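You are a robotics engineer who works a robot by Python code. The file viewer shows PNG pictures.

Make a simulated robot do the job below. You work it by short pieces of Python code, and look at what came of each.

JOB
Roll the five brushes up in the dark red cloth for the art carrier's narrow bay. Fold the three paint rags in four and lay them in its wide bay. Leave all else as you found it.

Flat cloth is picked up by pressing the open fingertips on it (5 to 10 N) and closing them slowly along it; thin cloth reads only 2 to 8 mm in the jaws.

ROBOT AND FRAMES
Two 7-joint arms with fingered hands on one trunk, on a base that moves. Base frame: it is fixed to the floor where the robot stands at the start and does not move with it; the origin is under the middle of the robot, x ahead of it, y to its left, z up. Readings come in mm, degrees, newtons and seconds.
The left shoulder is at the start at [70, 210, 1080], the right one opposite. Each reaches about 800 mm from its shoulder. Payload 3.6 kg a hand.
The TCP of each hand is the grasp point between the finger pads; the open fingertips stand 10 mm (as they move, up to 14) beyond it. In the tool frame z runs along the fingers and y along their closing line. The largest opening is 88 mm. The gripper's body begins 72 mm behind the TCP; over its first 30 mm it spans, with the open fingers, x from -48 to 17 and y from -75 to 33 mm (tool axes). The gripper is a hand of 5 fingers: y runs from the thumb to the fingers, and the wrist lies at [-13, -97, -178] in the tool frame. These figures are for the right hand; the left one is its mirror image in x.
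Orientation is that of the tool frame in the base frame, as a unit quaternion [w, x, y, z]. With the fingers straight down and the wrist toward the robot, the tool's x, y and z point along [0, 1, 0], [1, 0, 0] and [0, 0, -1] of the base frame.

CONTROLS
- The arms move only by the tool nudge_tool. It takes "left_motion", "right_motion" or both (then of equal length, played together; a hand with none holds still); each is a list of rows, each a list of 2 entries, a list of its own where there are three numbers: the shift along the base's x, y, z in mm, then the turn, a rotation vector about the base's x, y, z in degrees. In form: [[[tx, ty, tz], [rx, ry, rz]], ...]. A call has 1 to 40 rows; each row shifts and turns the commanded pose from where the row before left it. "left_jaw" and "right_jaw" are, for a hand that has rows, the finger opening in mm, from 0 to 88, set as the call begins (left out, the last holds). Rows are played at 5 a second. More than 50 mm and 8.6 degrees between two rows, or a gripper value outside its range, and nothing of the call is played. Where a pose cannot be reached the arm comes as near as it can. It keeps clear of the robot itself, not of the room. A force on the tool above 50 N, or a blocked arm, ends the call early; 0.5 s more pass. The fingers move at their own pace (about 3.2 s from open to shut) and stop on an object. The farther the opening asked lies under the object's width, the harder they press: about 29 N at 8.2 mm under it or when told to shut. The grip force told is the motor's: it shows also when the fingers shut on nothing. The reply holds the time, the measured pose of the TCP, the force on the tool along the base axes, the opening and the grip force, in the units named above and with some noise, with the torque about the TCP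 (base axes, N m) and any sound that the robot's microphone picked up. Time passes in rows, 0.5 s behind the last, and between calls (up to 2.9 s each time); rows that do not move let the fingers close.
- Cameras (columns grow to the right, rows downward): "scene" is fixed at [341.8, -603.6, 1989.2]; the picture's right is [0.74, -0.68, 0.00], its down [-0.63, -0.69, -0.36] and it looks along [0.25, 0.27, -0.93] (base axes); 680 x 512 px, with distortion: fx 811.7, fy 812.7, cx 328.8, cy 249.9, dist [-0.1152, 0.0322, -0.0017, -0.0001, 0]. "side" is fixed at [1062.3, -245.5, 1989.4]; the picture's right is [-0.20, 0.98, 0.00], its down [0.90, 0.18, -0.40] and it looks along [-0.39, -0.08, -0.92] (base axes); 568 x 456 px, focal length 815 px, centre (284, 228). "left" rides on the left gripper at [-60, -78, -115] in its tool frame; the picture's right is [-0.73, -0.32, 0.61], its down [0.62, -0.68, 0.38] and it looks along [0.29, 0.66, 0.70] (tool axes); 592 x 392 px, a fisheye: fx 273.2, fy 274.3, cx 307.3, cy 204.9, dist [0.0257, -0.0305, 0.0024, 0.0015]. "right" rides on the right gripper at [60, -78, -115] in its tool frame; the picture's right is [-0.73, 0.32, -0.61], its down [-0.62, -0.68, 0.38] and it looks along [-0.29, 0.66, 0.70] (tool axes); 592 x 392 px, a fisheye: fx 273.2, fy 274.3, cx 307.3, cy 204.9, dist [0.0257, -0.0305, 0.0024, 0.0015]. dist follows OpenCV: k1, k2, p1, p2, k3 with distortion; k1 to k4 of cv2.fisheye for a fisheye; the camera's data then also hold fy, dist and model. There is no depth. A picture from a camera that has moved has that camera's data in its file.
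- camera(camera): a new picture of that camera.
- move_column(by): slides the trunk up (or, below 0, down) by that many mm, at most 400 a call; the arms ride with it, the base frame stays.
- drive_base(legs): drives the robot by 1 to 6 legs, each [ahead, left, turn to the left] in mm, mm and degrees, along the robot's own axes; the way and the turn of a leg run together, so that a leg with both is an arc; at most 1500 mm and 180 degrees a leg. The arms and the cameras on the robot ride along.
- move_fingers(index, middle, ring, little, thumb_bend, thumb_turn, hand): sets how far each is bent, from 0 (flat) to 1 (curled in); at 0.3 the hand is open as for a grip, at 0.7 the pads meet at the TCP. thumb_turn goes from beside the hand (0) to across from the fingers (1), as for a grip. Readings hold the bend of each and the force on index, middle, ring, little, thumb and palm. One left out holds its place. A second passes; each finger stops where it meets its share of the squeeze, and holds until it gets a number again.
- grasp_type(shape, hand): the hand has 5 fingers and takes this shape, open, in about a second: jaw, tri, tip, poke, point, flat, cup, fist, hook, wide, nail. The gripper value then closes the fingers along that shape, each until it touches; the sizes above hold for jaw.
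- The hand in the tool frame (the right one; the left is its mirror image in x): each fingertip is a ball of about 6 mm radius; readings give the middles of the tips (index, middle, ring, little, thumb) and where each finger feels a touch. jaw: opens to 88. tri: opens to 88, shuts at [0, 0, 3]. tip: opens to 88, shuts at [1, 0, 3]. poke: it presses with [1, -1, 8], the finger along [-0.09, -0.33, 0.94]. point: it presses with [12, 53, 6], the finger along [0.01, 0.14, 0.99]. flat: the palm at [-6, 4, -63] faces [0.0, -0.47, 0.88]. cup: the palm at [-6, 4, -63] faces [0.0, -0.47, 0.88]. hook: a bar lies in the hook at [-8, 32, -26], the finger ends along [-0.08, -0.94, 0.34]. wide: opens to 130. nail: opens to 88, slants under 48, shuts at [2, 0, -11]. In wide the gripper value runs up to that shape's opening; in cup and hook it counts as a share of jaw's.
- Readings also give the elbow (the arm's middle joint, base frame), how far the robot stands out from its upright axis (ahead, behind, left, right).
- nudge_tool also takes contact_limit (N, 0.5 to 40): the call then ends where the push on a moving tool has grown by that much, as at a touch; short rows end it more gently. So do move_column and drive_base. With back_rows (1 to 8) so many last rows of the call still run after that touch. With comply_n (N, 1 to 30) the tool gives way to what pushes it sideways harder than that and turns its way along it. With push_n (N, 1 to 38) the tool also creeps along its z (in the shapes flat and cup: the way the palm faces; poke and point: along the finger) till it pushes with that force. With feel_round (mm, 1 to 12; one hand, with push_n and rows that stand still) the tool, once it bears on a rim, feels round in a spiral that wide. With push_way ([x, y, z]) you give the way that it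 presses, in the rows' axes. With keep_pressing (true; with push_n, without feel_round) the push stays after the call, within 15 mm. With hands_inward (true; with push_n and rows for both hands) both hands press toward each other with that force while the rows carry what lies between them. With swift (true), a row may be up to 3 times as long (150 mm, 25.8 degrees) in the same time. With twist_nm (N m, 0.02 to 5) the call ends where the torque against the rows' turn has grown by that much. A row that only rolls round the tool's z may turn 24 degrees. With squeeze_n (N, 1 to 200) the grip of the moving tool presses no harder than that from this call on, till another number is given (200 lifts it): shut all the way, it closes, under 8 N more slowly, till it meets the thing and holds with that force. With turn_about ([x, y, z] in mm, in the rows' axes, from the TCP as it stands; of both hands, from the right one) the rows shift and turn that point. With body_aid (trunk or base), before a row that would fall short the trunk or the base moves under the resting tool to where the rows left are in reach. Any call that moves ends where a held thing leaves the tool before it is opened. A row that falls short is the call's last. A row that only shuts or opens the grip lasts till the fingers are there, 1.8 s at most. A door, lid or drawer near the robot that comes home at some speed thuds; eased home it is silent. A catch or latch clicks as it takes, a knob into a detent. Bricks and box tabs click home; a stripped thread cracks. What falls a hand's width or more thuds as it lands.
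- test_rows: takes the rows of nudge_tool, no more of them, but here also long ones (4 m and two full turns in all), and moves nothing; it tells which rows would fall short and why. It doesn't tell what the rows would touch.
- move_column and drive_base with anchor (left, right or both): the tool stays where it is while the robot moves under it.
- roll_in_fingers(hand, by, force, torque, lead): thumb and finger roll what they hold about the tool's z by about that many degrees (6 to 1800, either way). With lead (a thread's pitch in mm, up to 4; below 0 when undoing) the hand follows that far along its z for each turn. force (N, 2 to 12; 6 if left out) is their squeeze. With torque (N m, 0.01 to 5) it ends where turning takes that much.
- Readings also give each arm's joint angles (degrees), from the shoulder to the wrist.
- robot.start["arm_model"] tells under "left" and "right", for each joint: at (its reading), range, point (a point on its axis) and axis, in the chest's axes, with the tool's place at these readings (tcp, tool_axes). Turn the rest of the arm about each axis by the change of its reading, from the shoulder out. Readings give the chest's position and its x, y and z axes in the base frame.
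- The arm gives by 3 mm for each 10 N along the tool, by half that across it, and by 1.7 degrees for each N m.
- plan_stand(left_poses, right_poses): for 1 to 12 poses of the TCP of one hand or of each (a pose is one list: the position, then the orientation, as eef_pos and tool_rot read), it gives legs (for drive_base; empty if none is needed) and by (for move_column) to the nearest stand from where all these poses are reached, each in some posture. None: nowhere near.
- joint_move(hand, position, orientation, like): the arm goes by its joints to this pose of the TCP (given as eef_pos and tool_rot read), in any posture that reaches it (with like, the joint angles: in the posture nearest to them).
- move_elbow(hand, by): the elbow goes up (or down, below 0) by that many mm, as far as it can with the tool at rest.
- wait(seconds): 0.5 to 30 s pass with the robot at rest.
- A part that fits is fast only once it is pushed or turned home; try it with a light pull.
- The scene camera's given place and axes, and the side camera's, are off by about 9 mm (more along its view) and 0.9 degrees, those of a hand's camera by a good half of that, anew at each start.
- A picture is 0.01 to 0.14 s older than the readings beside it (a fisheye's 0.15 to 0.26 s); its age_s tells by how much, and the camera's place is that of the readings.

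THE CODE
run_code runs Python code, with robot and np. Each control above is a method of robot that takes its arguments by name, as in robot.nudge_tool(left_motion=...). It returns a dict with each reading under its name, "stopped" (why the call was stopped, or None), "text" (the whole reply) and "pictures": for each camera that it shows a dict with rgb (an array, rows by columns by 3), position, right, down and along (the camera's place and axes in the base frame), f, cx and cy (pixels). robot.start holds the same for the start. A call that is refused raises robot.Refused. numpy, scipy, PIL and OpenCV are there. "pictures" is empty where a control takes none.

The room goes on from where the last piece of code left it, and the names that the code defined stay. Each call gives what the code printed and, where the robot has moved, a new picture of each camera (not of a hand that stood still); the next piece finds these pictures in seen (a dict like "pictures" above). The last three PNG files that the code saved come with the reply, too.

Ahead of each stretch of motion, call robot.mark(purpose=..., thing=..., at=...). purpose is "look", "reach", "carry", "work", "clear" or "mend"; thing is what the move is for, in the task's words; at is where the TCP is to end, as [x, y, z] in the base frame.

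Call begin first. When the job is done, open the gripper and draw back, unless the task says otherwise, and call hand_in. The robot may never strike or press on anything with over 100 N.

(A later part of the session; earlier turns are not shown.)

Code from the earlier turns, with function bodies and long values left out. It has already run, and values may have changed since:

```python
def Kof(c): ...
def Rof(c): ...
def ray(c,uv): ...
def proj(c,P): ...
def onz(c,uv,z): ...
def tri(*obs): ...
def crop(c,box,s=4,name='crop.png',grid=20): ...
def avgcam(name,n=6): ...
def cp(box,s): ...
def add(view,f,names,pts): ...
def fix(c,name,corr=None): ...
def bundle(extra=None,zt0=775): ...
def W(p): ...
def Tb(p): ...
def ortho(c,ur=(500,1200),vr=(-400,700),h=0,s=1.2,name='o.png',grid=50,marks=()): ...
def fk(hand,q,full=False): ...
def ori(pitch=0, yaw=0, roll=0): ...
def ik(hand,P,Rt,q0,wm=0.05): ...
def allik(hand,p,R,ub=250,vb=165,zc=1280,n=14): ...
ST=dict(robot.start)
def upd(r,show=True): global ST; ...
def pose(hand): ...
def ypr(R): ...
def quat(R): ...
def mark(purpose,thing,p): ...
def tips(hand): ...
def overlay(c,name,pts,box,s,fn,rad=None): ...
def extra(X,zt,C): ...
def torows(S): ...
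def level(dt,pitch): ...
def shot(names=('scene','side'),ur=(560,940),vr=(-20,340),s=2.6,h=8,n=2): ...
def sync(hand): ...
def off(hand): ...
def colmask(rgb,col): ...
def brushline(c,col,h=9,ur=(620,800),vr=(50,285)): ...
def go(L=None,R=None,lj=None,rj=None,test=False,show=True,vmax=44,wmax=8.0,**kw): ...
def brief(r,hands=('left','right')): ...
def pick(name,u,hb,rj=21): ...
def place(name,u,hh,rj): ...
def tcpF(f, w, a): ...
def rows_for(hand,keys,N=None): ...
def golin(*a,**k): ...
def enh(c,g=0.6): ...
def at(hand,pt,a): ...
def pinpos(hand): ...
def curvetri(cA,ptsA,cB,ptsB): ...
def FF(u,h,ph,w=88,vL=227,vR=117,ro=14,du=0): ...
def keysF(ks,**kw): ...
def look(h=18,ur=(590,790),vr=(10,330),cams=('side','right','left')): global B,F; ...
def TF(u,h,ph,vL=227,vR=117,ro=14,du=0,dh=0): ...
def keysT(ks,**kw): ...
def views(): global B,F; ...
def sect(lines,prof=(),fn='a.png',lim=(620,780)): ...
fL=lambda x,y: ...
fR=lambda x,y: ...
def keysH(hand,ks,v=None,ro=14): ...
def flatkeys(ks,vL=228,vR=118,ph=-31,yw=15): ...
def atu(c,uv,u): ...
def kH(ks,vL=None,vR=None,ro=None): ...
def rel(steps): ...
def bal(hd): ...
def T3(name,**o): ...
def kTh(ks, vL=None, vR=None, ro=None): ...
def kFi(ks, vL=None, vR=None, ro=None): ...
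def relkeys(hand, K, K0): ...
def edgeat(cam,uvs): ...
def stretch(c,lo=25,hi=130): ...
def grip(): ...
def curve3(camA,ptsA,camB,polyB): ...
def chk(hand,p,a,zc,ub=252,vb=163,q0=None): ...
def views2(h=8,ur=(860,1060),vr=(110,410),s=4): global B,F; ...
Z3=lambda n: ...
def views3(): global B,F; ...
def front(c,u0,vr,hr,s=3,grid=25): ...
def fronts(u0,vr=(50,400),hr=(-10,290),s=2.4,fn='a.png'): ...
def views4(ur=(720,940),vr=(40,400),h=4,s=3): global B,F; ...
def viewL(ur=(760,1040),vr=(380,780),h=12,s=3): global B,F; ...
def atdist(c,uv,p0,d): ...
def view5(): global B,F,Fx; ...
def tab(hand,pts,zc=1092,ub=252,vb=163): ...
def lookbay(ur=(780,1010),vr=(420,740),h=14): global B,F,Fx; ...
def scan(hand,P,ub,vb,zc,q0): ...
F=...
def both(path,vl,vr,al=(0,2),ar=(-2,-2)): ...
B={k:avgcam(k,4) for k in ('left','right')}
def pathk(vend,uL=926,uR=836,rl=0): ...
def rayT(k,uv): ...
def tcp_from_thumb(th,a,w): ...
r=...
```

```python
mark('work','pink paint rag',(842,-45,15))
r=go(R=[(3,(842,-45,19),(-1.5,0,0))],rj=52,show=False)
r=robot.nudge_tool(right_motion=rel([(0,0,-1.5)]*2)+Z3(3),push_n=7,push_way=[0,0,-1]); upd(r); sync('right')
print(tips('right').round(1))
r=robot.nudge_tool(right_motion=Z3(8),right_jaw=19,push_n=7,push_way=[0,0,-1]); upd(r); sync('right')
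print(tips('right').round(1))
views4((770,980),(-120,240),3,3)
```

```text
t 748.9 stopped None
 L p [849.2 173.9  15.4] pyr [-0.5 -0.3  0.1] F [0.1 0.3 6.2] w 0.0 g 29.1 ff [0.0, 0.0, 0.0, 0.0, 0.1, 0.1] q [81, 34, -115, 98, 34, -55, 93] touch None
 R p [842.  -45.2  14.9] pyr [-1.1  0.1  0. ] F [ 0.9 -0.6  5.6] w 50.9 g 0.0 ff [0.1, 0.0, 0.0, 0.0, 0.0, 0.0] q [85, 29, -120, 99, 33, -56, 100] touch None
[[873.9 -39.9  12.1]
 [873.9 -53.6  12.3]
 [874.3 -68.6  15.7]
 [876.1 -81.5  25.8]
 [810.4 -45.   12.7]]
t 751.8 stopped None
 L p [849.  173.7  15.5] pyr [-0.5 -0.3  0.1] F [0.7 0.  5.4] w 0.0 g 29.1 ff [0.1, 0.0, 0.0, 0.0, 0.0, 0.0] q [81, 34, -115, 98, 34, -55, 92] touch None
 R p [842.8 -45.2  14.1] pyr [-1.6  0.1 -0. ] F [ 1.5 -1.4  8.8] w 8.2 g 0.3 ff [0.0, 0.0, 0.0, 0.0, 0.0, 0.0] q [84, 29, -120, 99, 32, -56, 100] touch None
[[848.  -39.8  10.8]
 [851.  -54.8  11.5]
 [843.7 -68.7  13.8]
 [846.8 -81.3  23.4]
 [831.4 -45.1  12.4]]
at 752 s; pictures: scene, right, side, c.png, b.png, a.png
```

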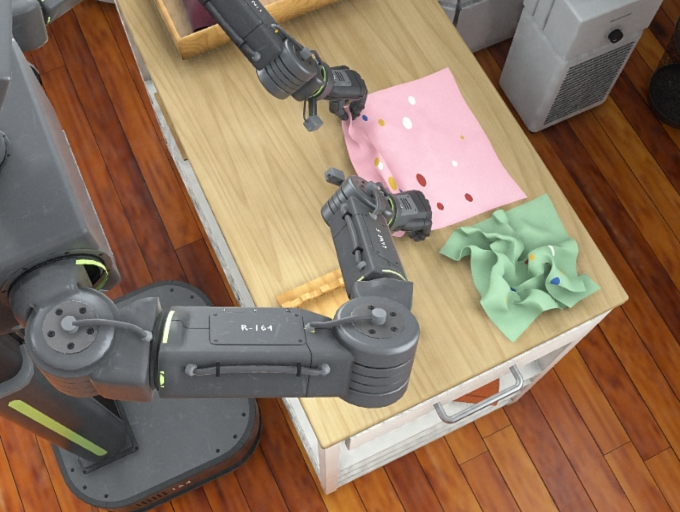

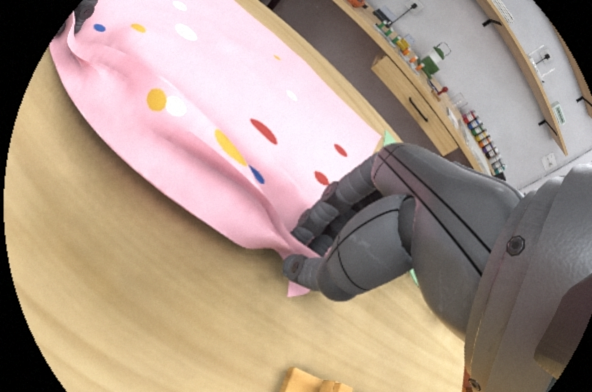

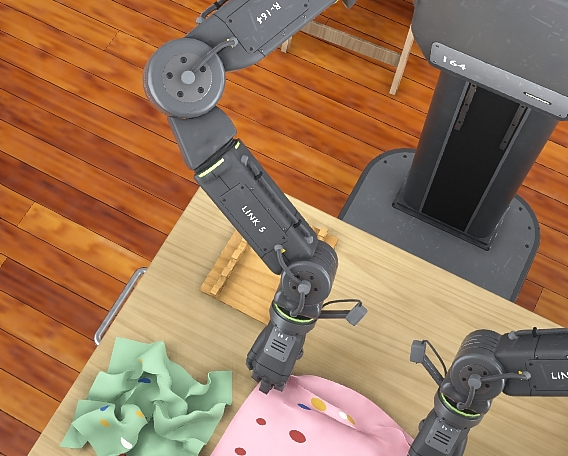

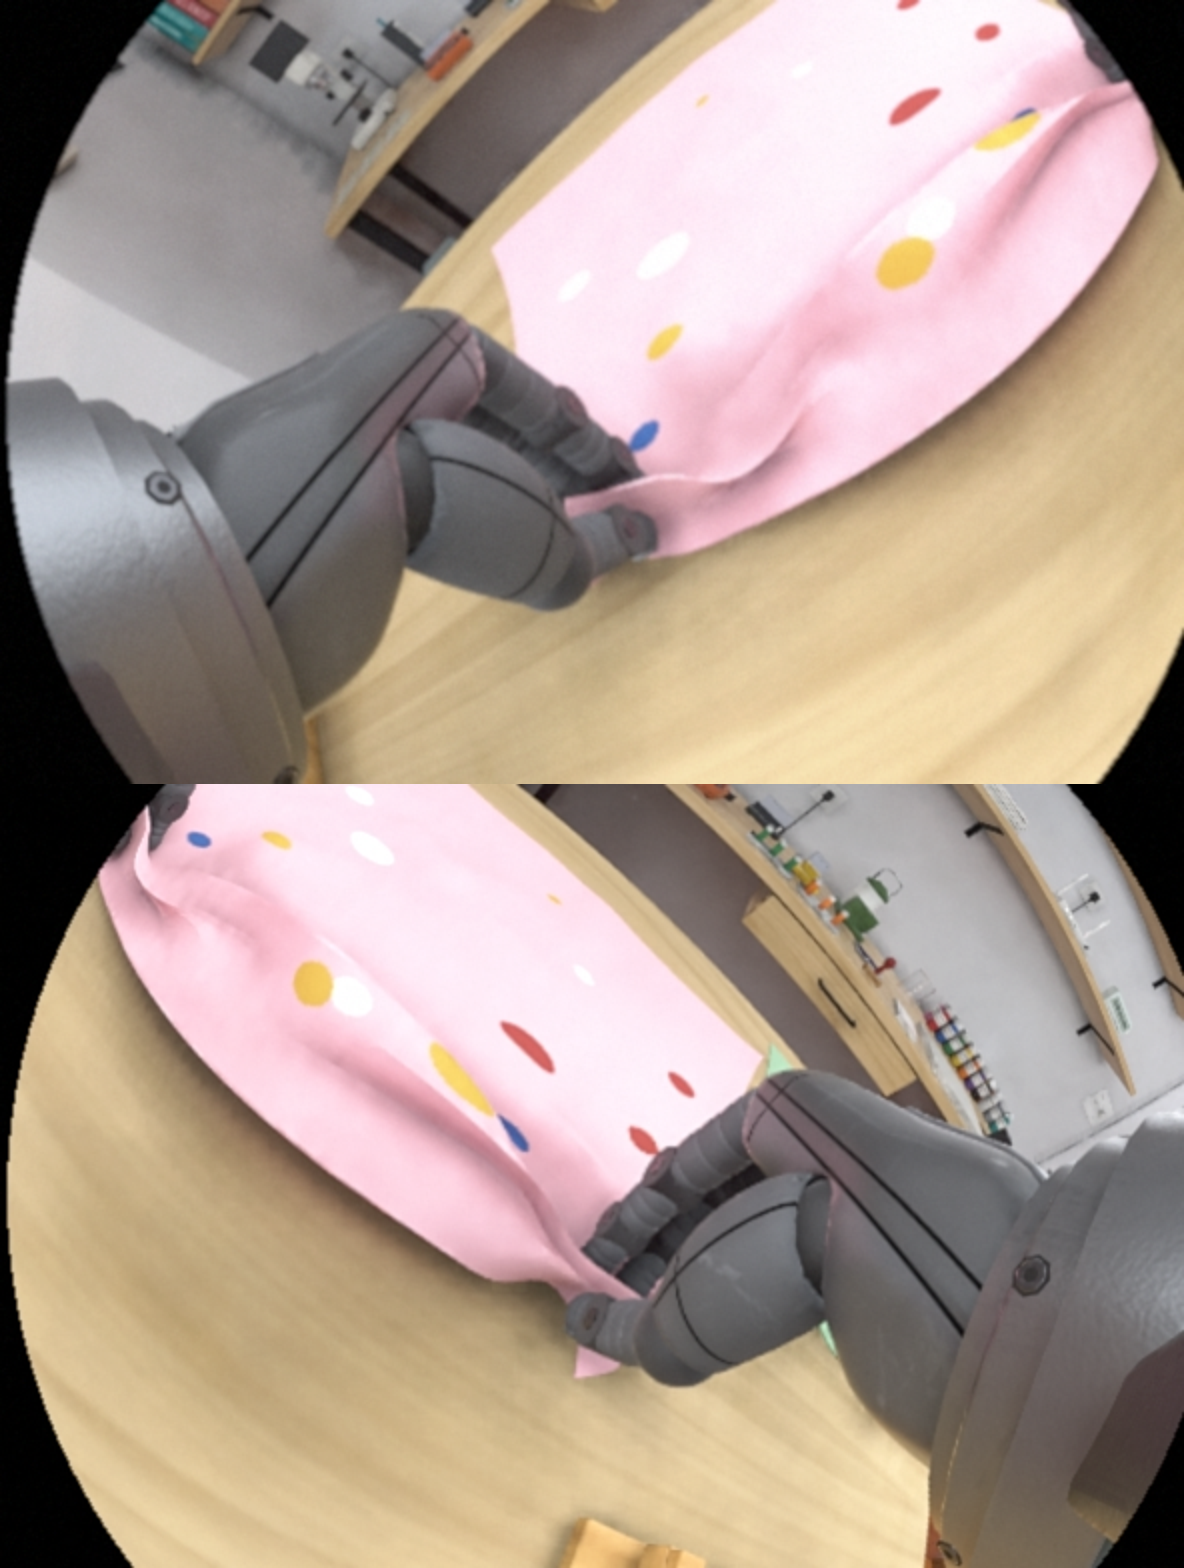

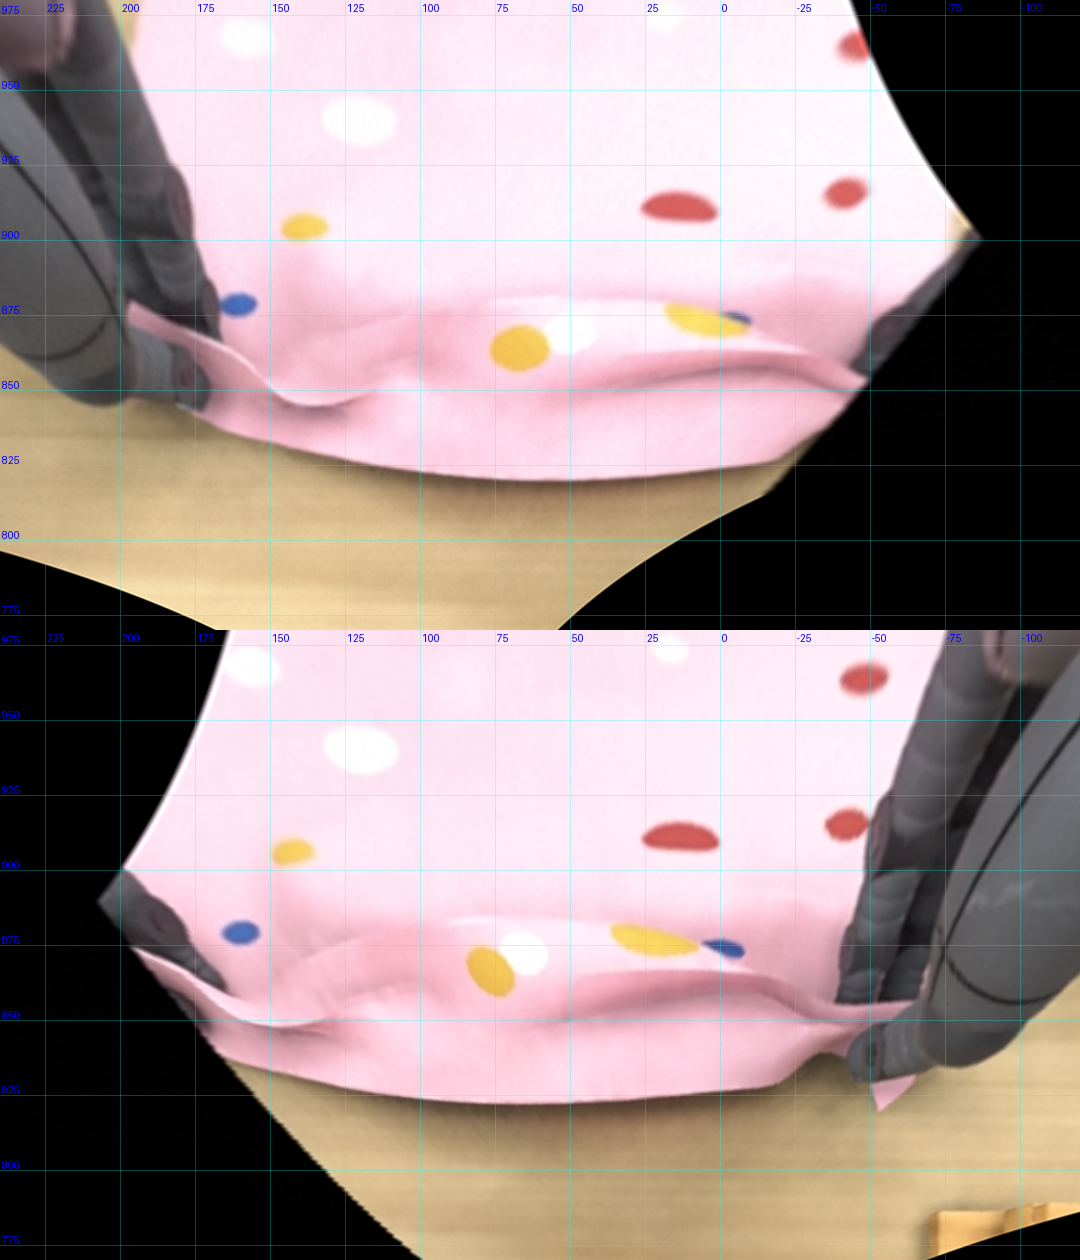

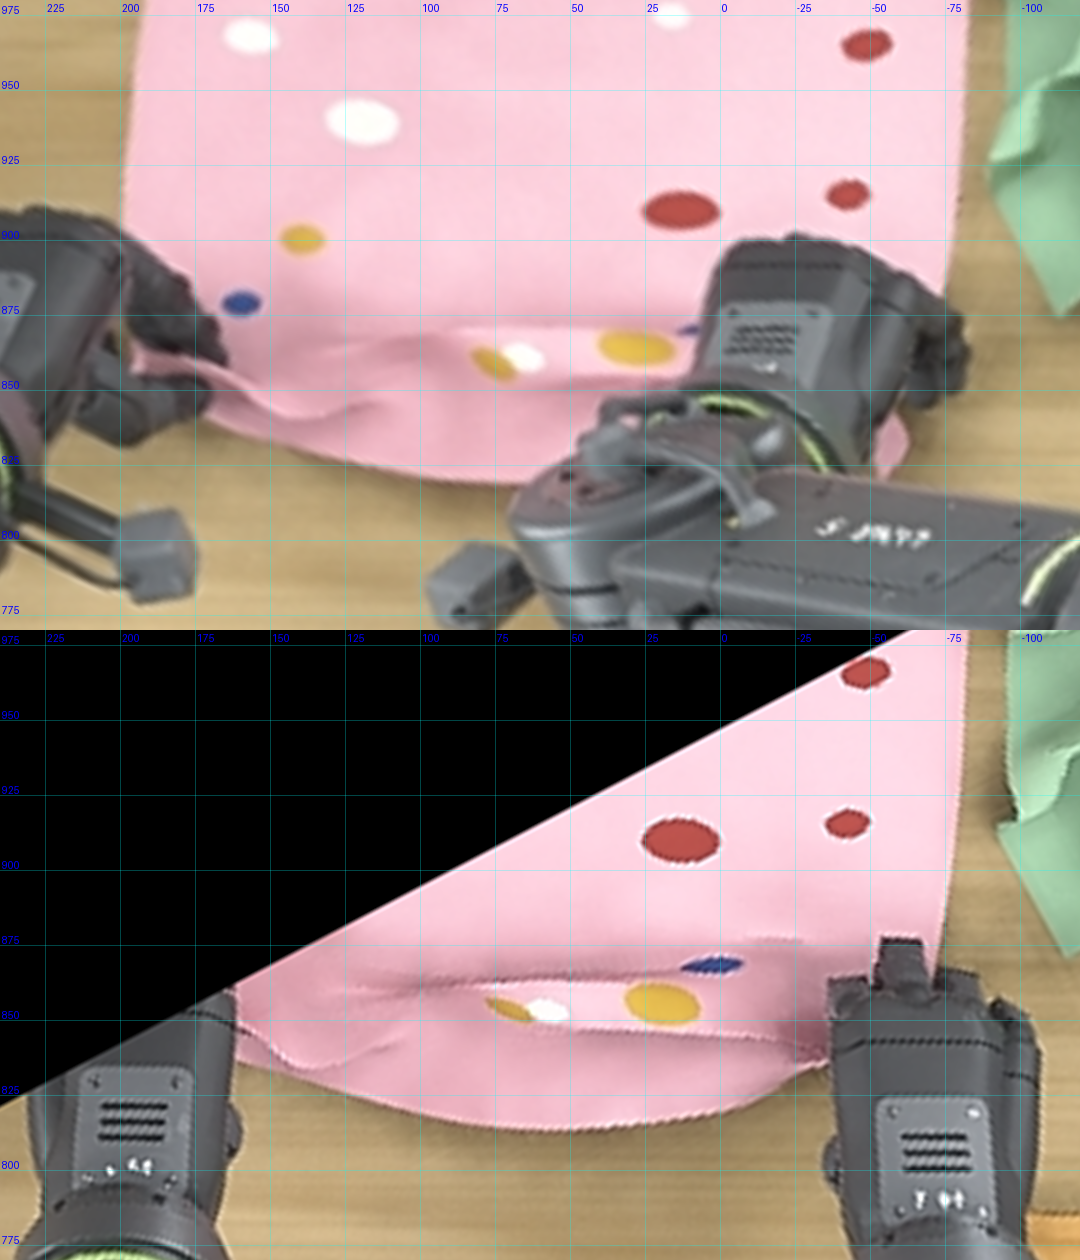

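```python
mark('work','pink paint rag',(838,-38,80))
r=robot.nudge_tool(right_motion=rel([(0,0,1.6)])+Z3(3),right_jaw=0); upd(r); sync('right')
kL=[(3,(848,175,34),(0,0,0)),(7,(842,182,90),(0,0,0))]; kR=[(3,(843,-44,34),(-1,0,0)),(7,(840,-39,90),(0,0,0))]
r=go(L=kL,R=kR)
views3()
```

```text
t 753.2 stopped None
 L p [849.1 173.8  15.5] pyr [-0.5 -0.3  0.1] F [0.6 0.1 5.7] w 0.0 g 28.7 ff [0.0, 0.0, 0.1, 0.0, 0.1, 0.0] q [81, 34, -115, 98, 34, -55, 92] touch None
 R p [842.2 -44.8  15.1] pyr [-1.6  0.1 -0. ] F [ 2.5 -0.7  7.5] w 0.0 g 29.1 ff [0.0, 0.0, 0.0, 0.0, 0.0, 0.0] q [84, 30, -120, 99, 32, -56, 100] touch None
t 755.4 stopped None
 L p [841.9 181.9  90.2] pyr [ 0.3  0.2 -0. ] F [ 1.1 -0.1  0.1] w 0.0 g 28.7 ff [0.1, 0.0, 0.1, 0.0, 0.1, 0.0] q [91, 39, -114, 108, 43, -60, 88] touch None
 R p [840.5 -39.   90. ] pyr [-0.2  0.1  0. ] F [ 0.7 -0.5 -1.4] w 0.0 g 29.0 ff [0.0, 0.0, 0.0, 0.0, 0.1, 0.0] q [94, 32, -118, 106, 44, -61, 95] touch None
at 755 s; pictures: scene, right, left, side, c.png, a.png
```

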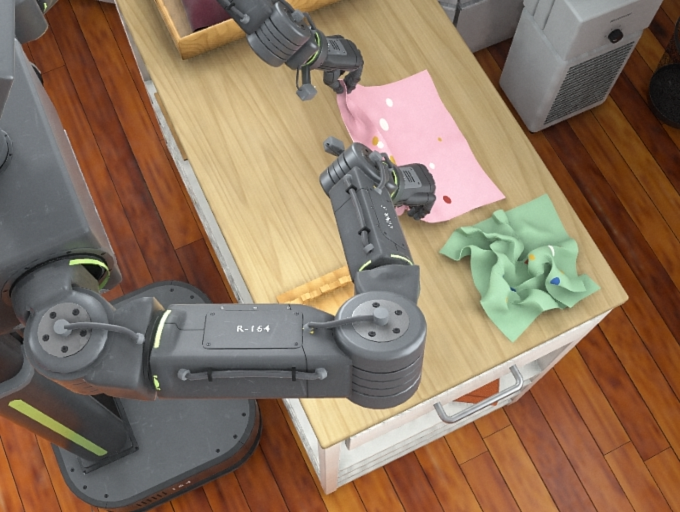

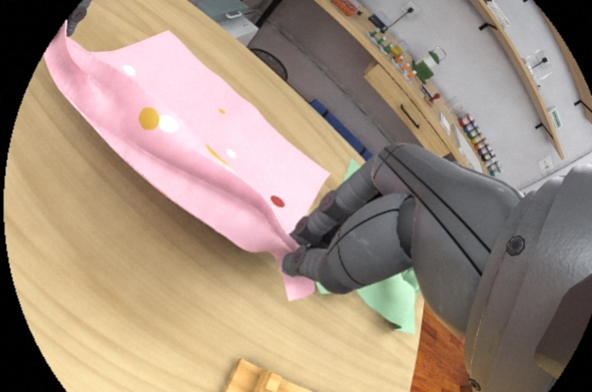

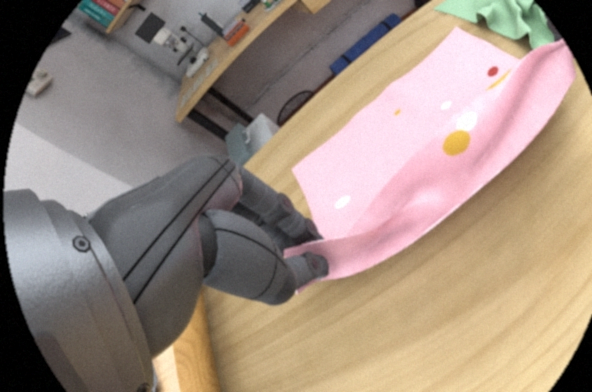

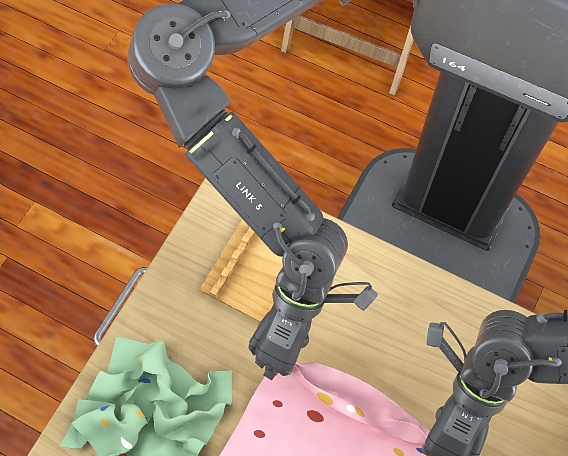

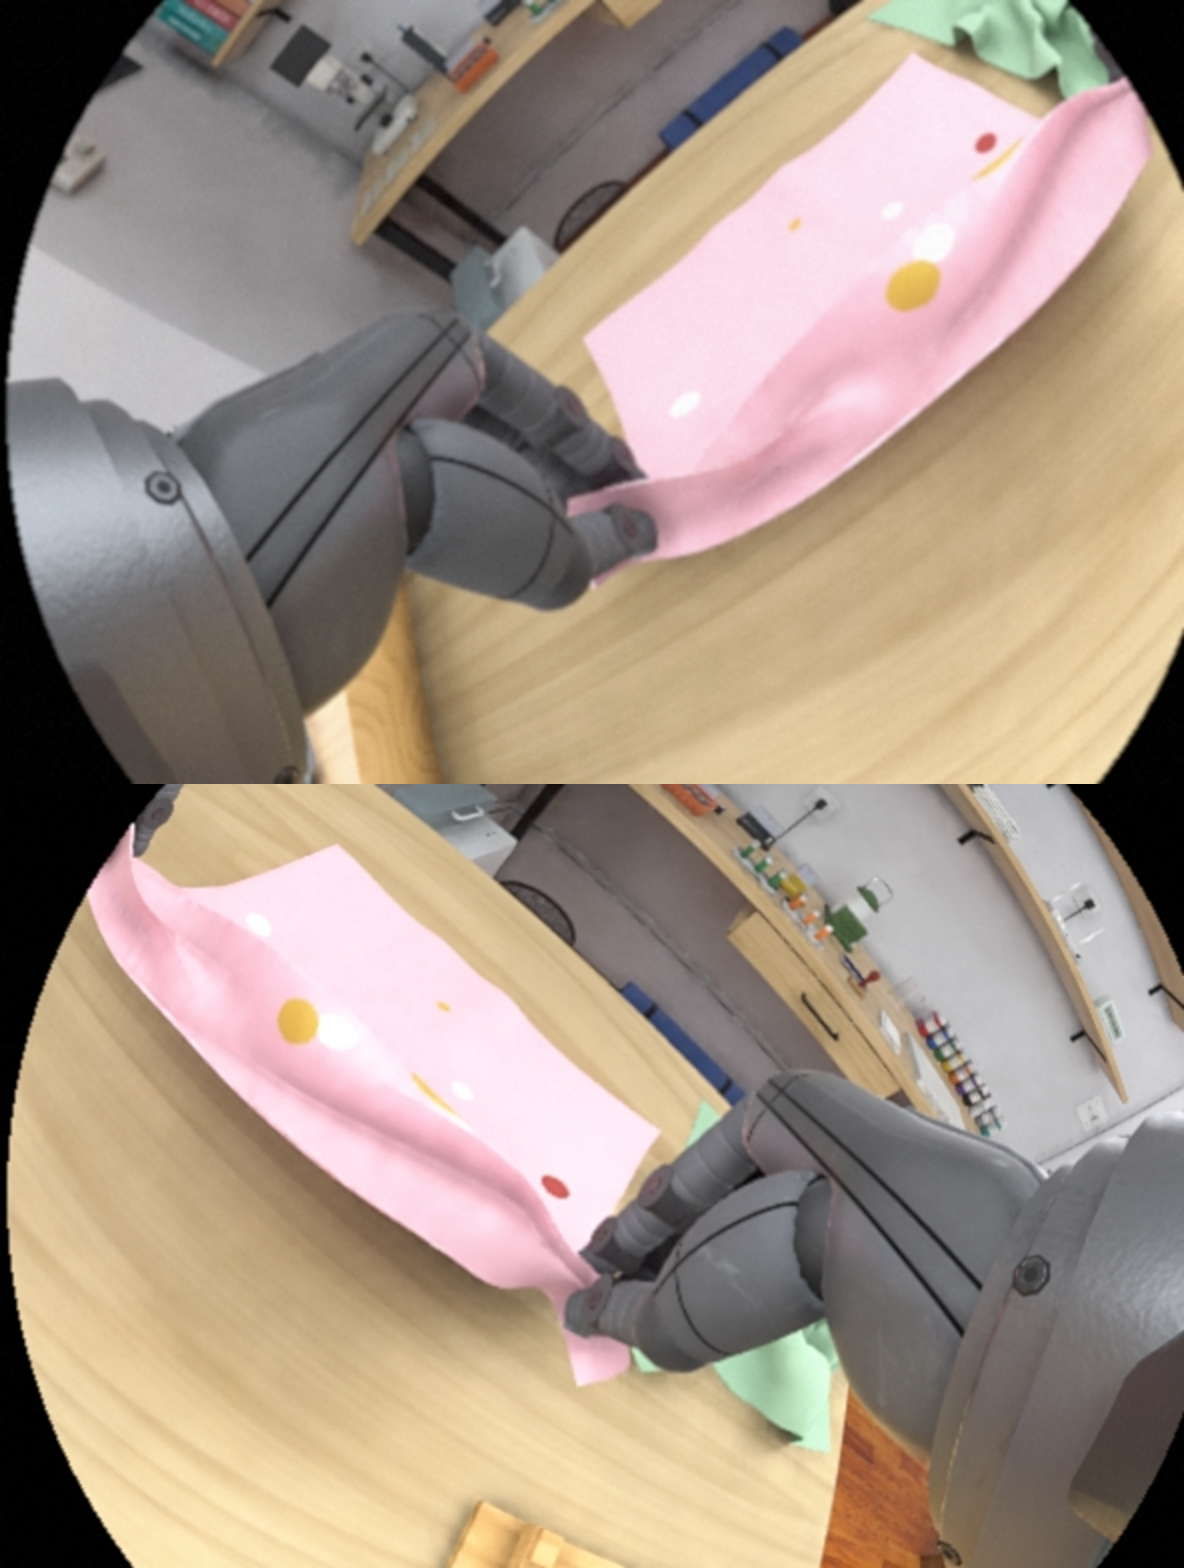

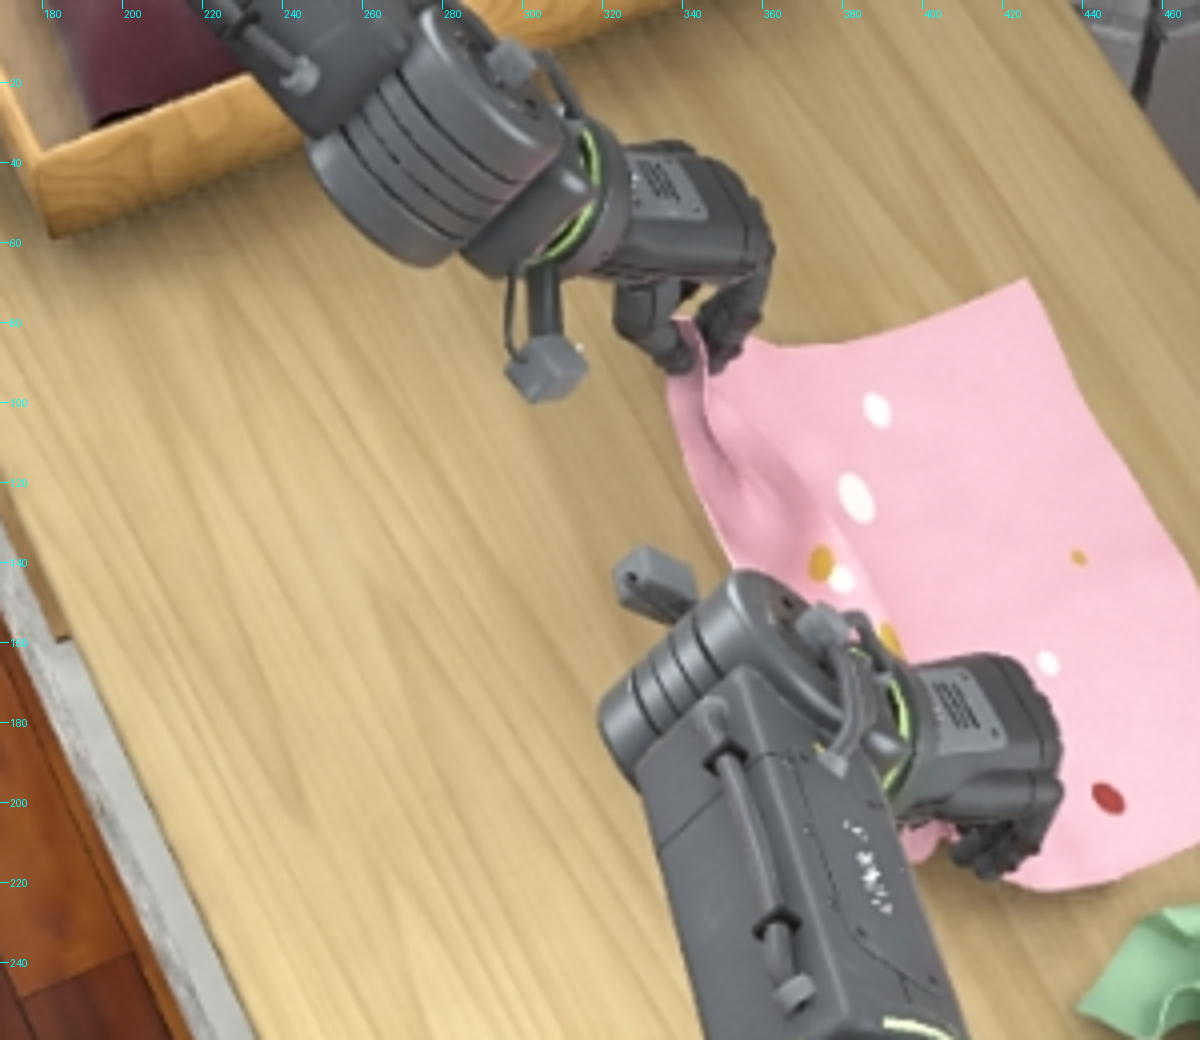

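```python
mark('carry','pink paint rag',(790,341,262))
kL=[(4,(828,192,160),(0,0,0)),(8,(806,201,228),(0,0,0)),(12,(790,205,262),(0,0,0))]
kR=[(4,(828,-30,160),(0,0,0)),(8,(806,-22,228),(0,0,0)),(12,(790,-18,262),(0,0,0))]
t=go(L=kL,R=kR,test=True)
if 'every row' in t['text']:
    r=go(L=kL,R=kR)
    r=robot.drive_base(legs=[[0,136,0]]); upd(r); sync('left'); sync('right'); print(Tb(ST['chest position']))
views3()
fronts(793,(60,400),(-10,300),1.7,'b.png')
```

```text
12 every row is in reach
left fingertips at the last pose, as now bent (base frame): [[820.0, -48.0, 1054.0], [821.0, -34.0, 1055.0], [822.0, -17.0, 1058.0], [825.0, -5.0, 1068.0], [810.0, -41.0, 1058.0]]
right fingertips at the last pose, as now bent (base frame): [[753.0, -248.0, 1054.0], [750.0, -263.0, 1054.0], [741.0, -275.0, 1058.0], [738.0, -287.0, 1068.0], [740.0, -249.0, 1056.0]]
t 758.8 stopped None
 L p [789.6 204.9 261.9] pyr [ 0.3  0.2 -0. ] F [ 0.8 -0.3  0.5] w 0.0 g 28.7 ff [0.0, 0.0, 0.1, 0.0, 0.0, 0.0] q [119, 49, -113, 124, 68, -70, 80] touch None
 R p [789.9 -17.9 262.5] pyr [-0.2  0.1  0. ] F [ 1.1 -0.3 -1.3] w 0.0 g 29.2 ff [0.1, 0.0, 0.0, 0.0, 0.0, 0.1] q [120, 33, -114, 120, 70, -70, 92] touch None
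t 761.0 stopped None
 L p [789.5 339.1 262.7] pyr [ 0.3  0.2 -0. ] F [ 0.9 -0.9  1.2] w 0.0 g 28.9 ff [0.1, 0.0, 0.1, 0.0, 0.1, 0.1] q [119, 49, -113, 124, 68, -70, 80] touch None
 R p [789.8 116.5 262.3] pyr [ 0.1  0.1 -0.1] F [ 0.  -0.1 -1.2] w 0.0 g 29.3 ff [0.0, 0.0, 0.1, 0.0, 0.0, 0.1] q [120, 33, -114, 120, 70, -70, 92] touch None
[300.4 188.3 391. ]
at 762 s; pictures: scene, right, left, side, c.png, a.png, b.png
```

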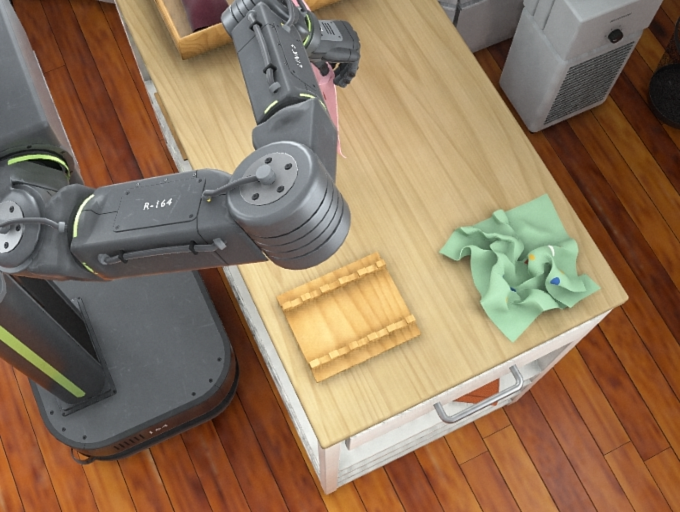

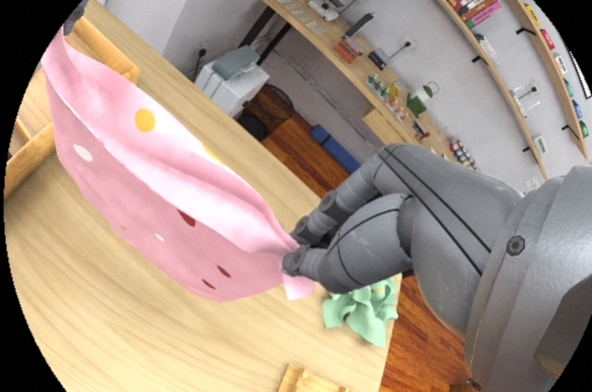

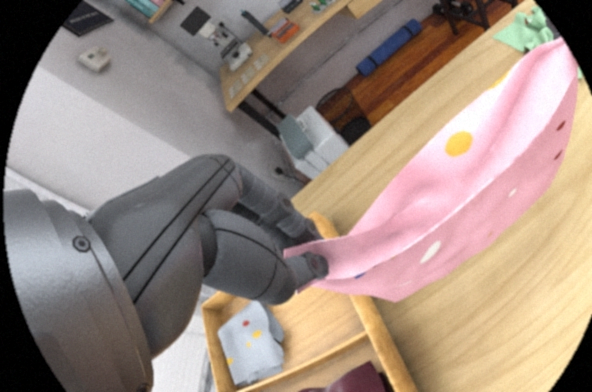

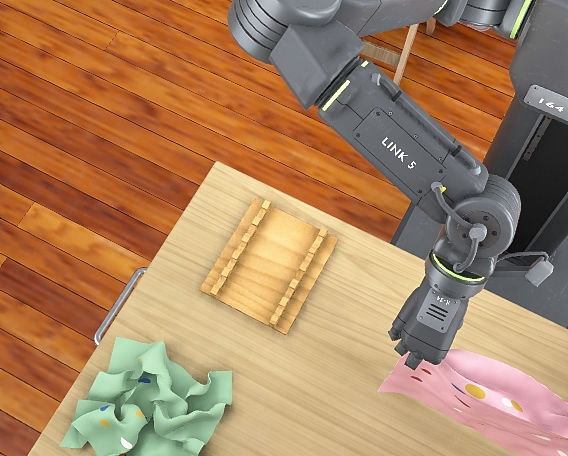

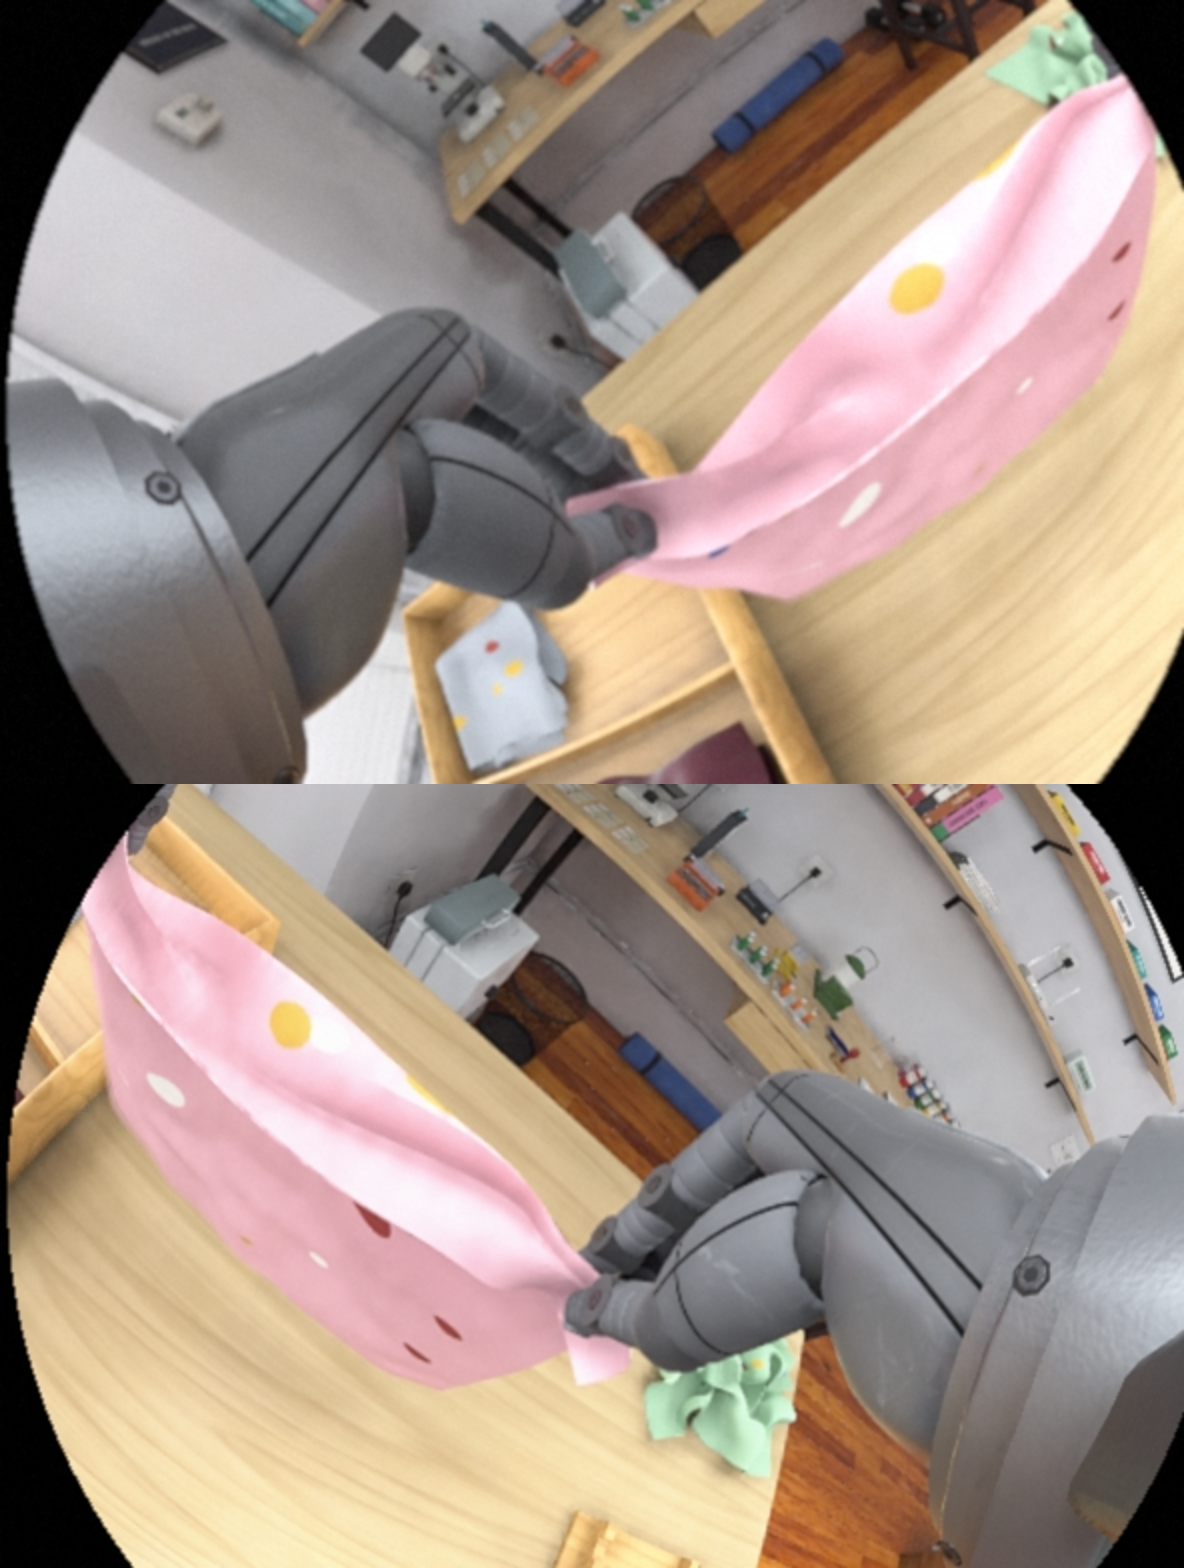

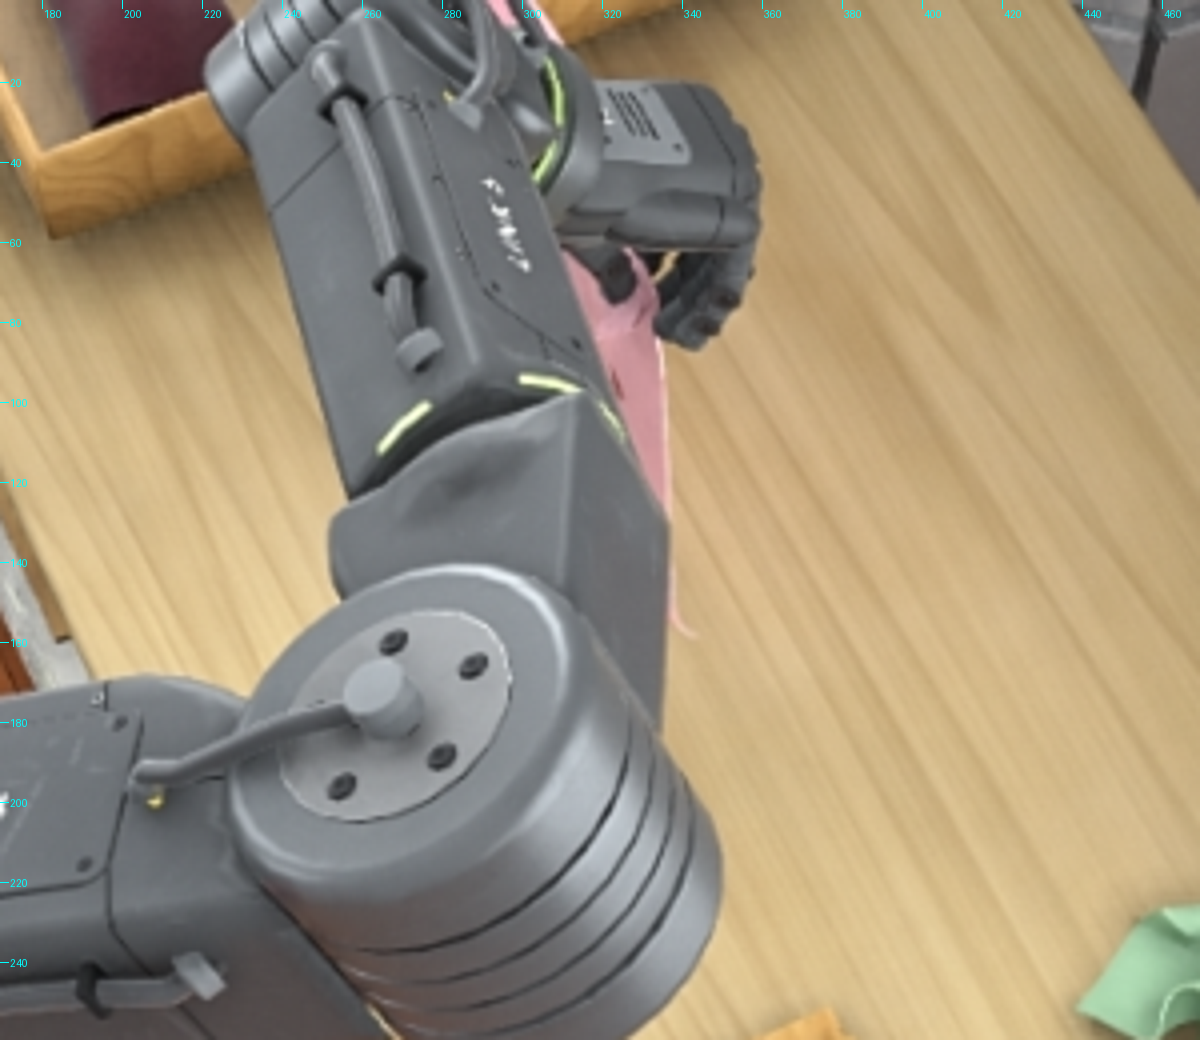

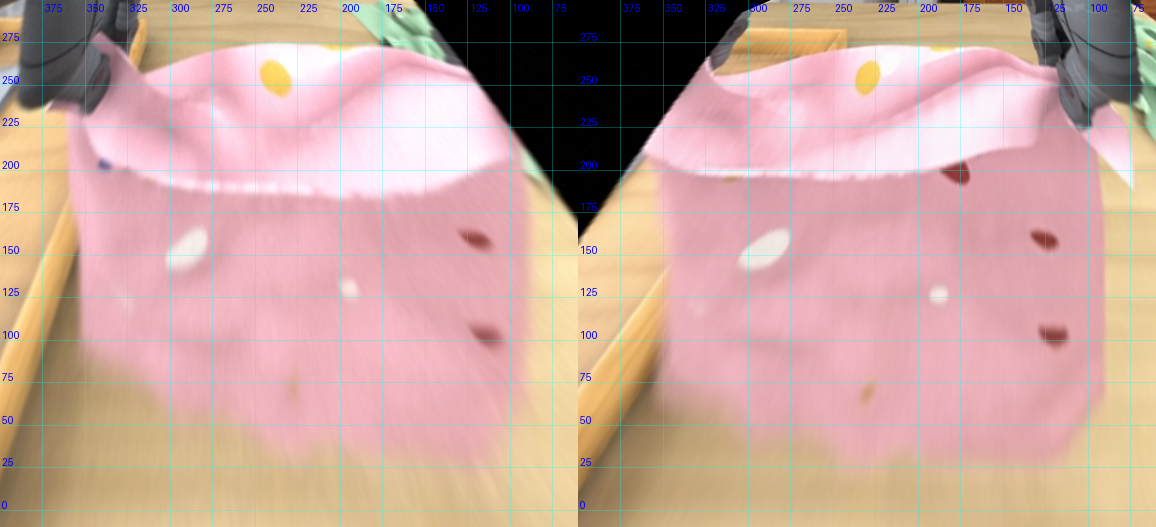

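```python
Fx=F
T3('BR',scene=(343.5,158.5),side=(377.5,390.5))
T3('BR',right=(220,301),side=(377.5,390.5))
crop(B['side'],(360,330,568,456),6,'a.png',10)
crop(enh(B['left'],1),(280,30,592,320),4,'b.png',20)
crop(enh(B['right'],1),(20,20,330,320),4,'c.png',20)
```

```text
BR [802.   87.7  35.9] [1.2, 1.2]
BR [802.3  84.7  39. ] [2.5, 2.5]
at 762 s; pictures: a.png, b.png, c.png
```

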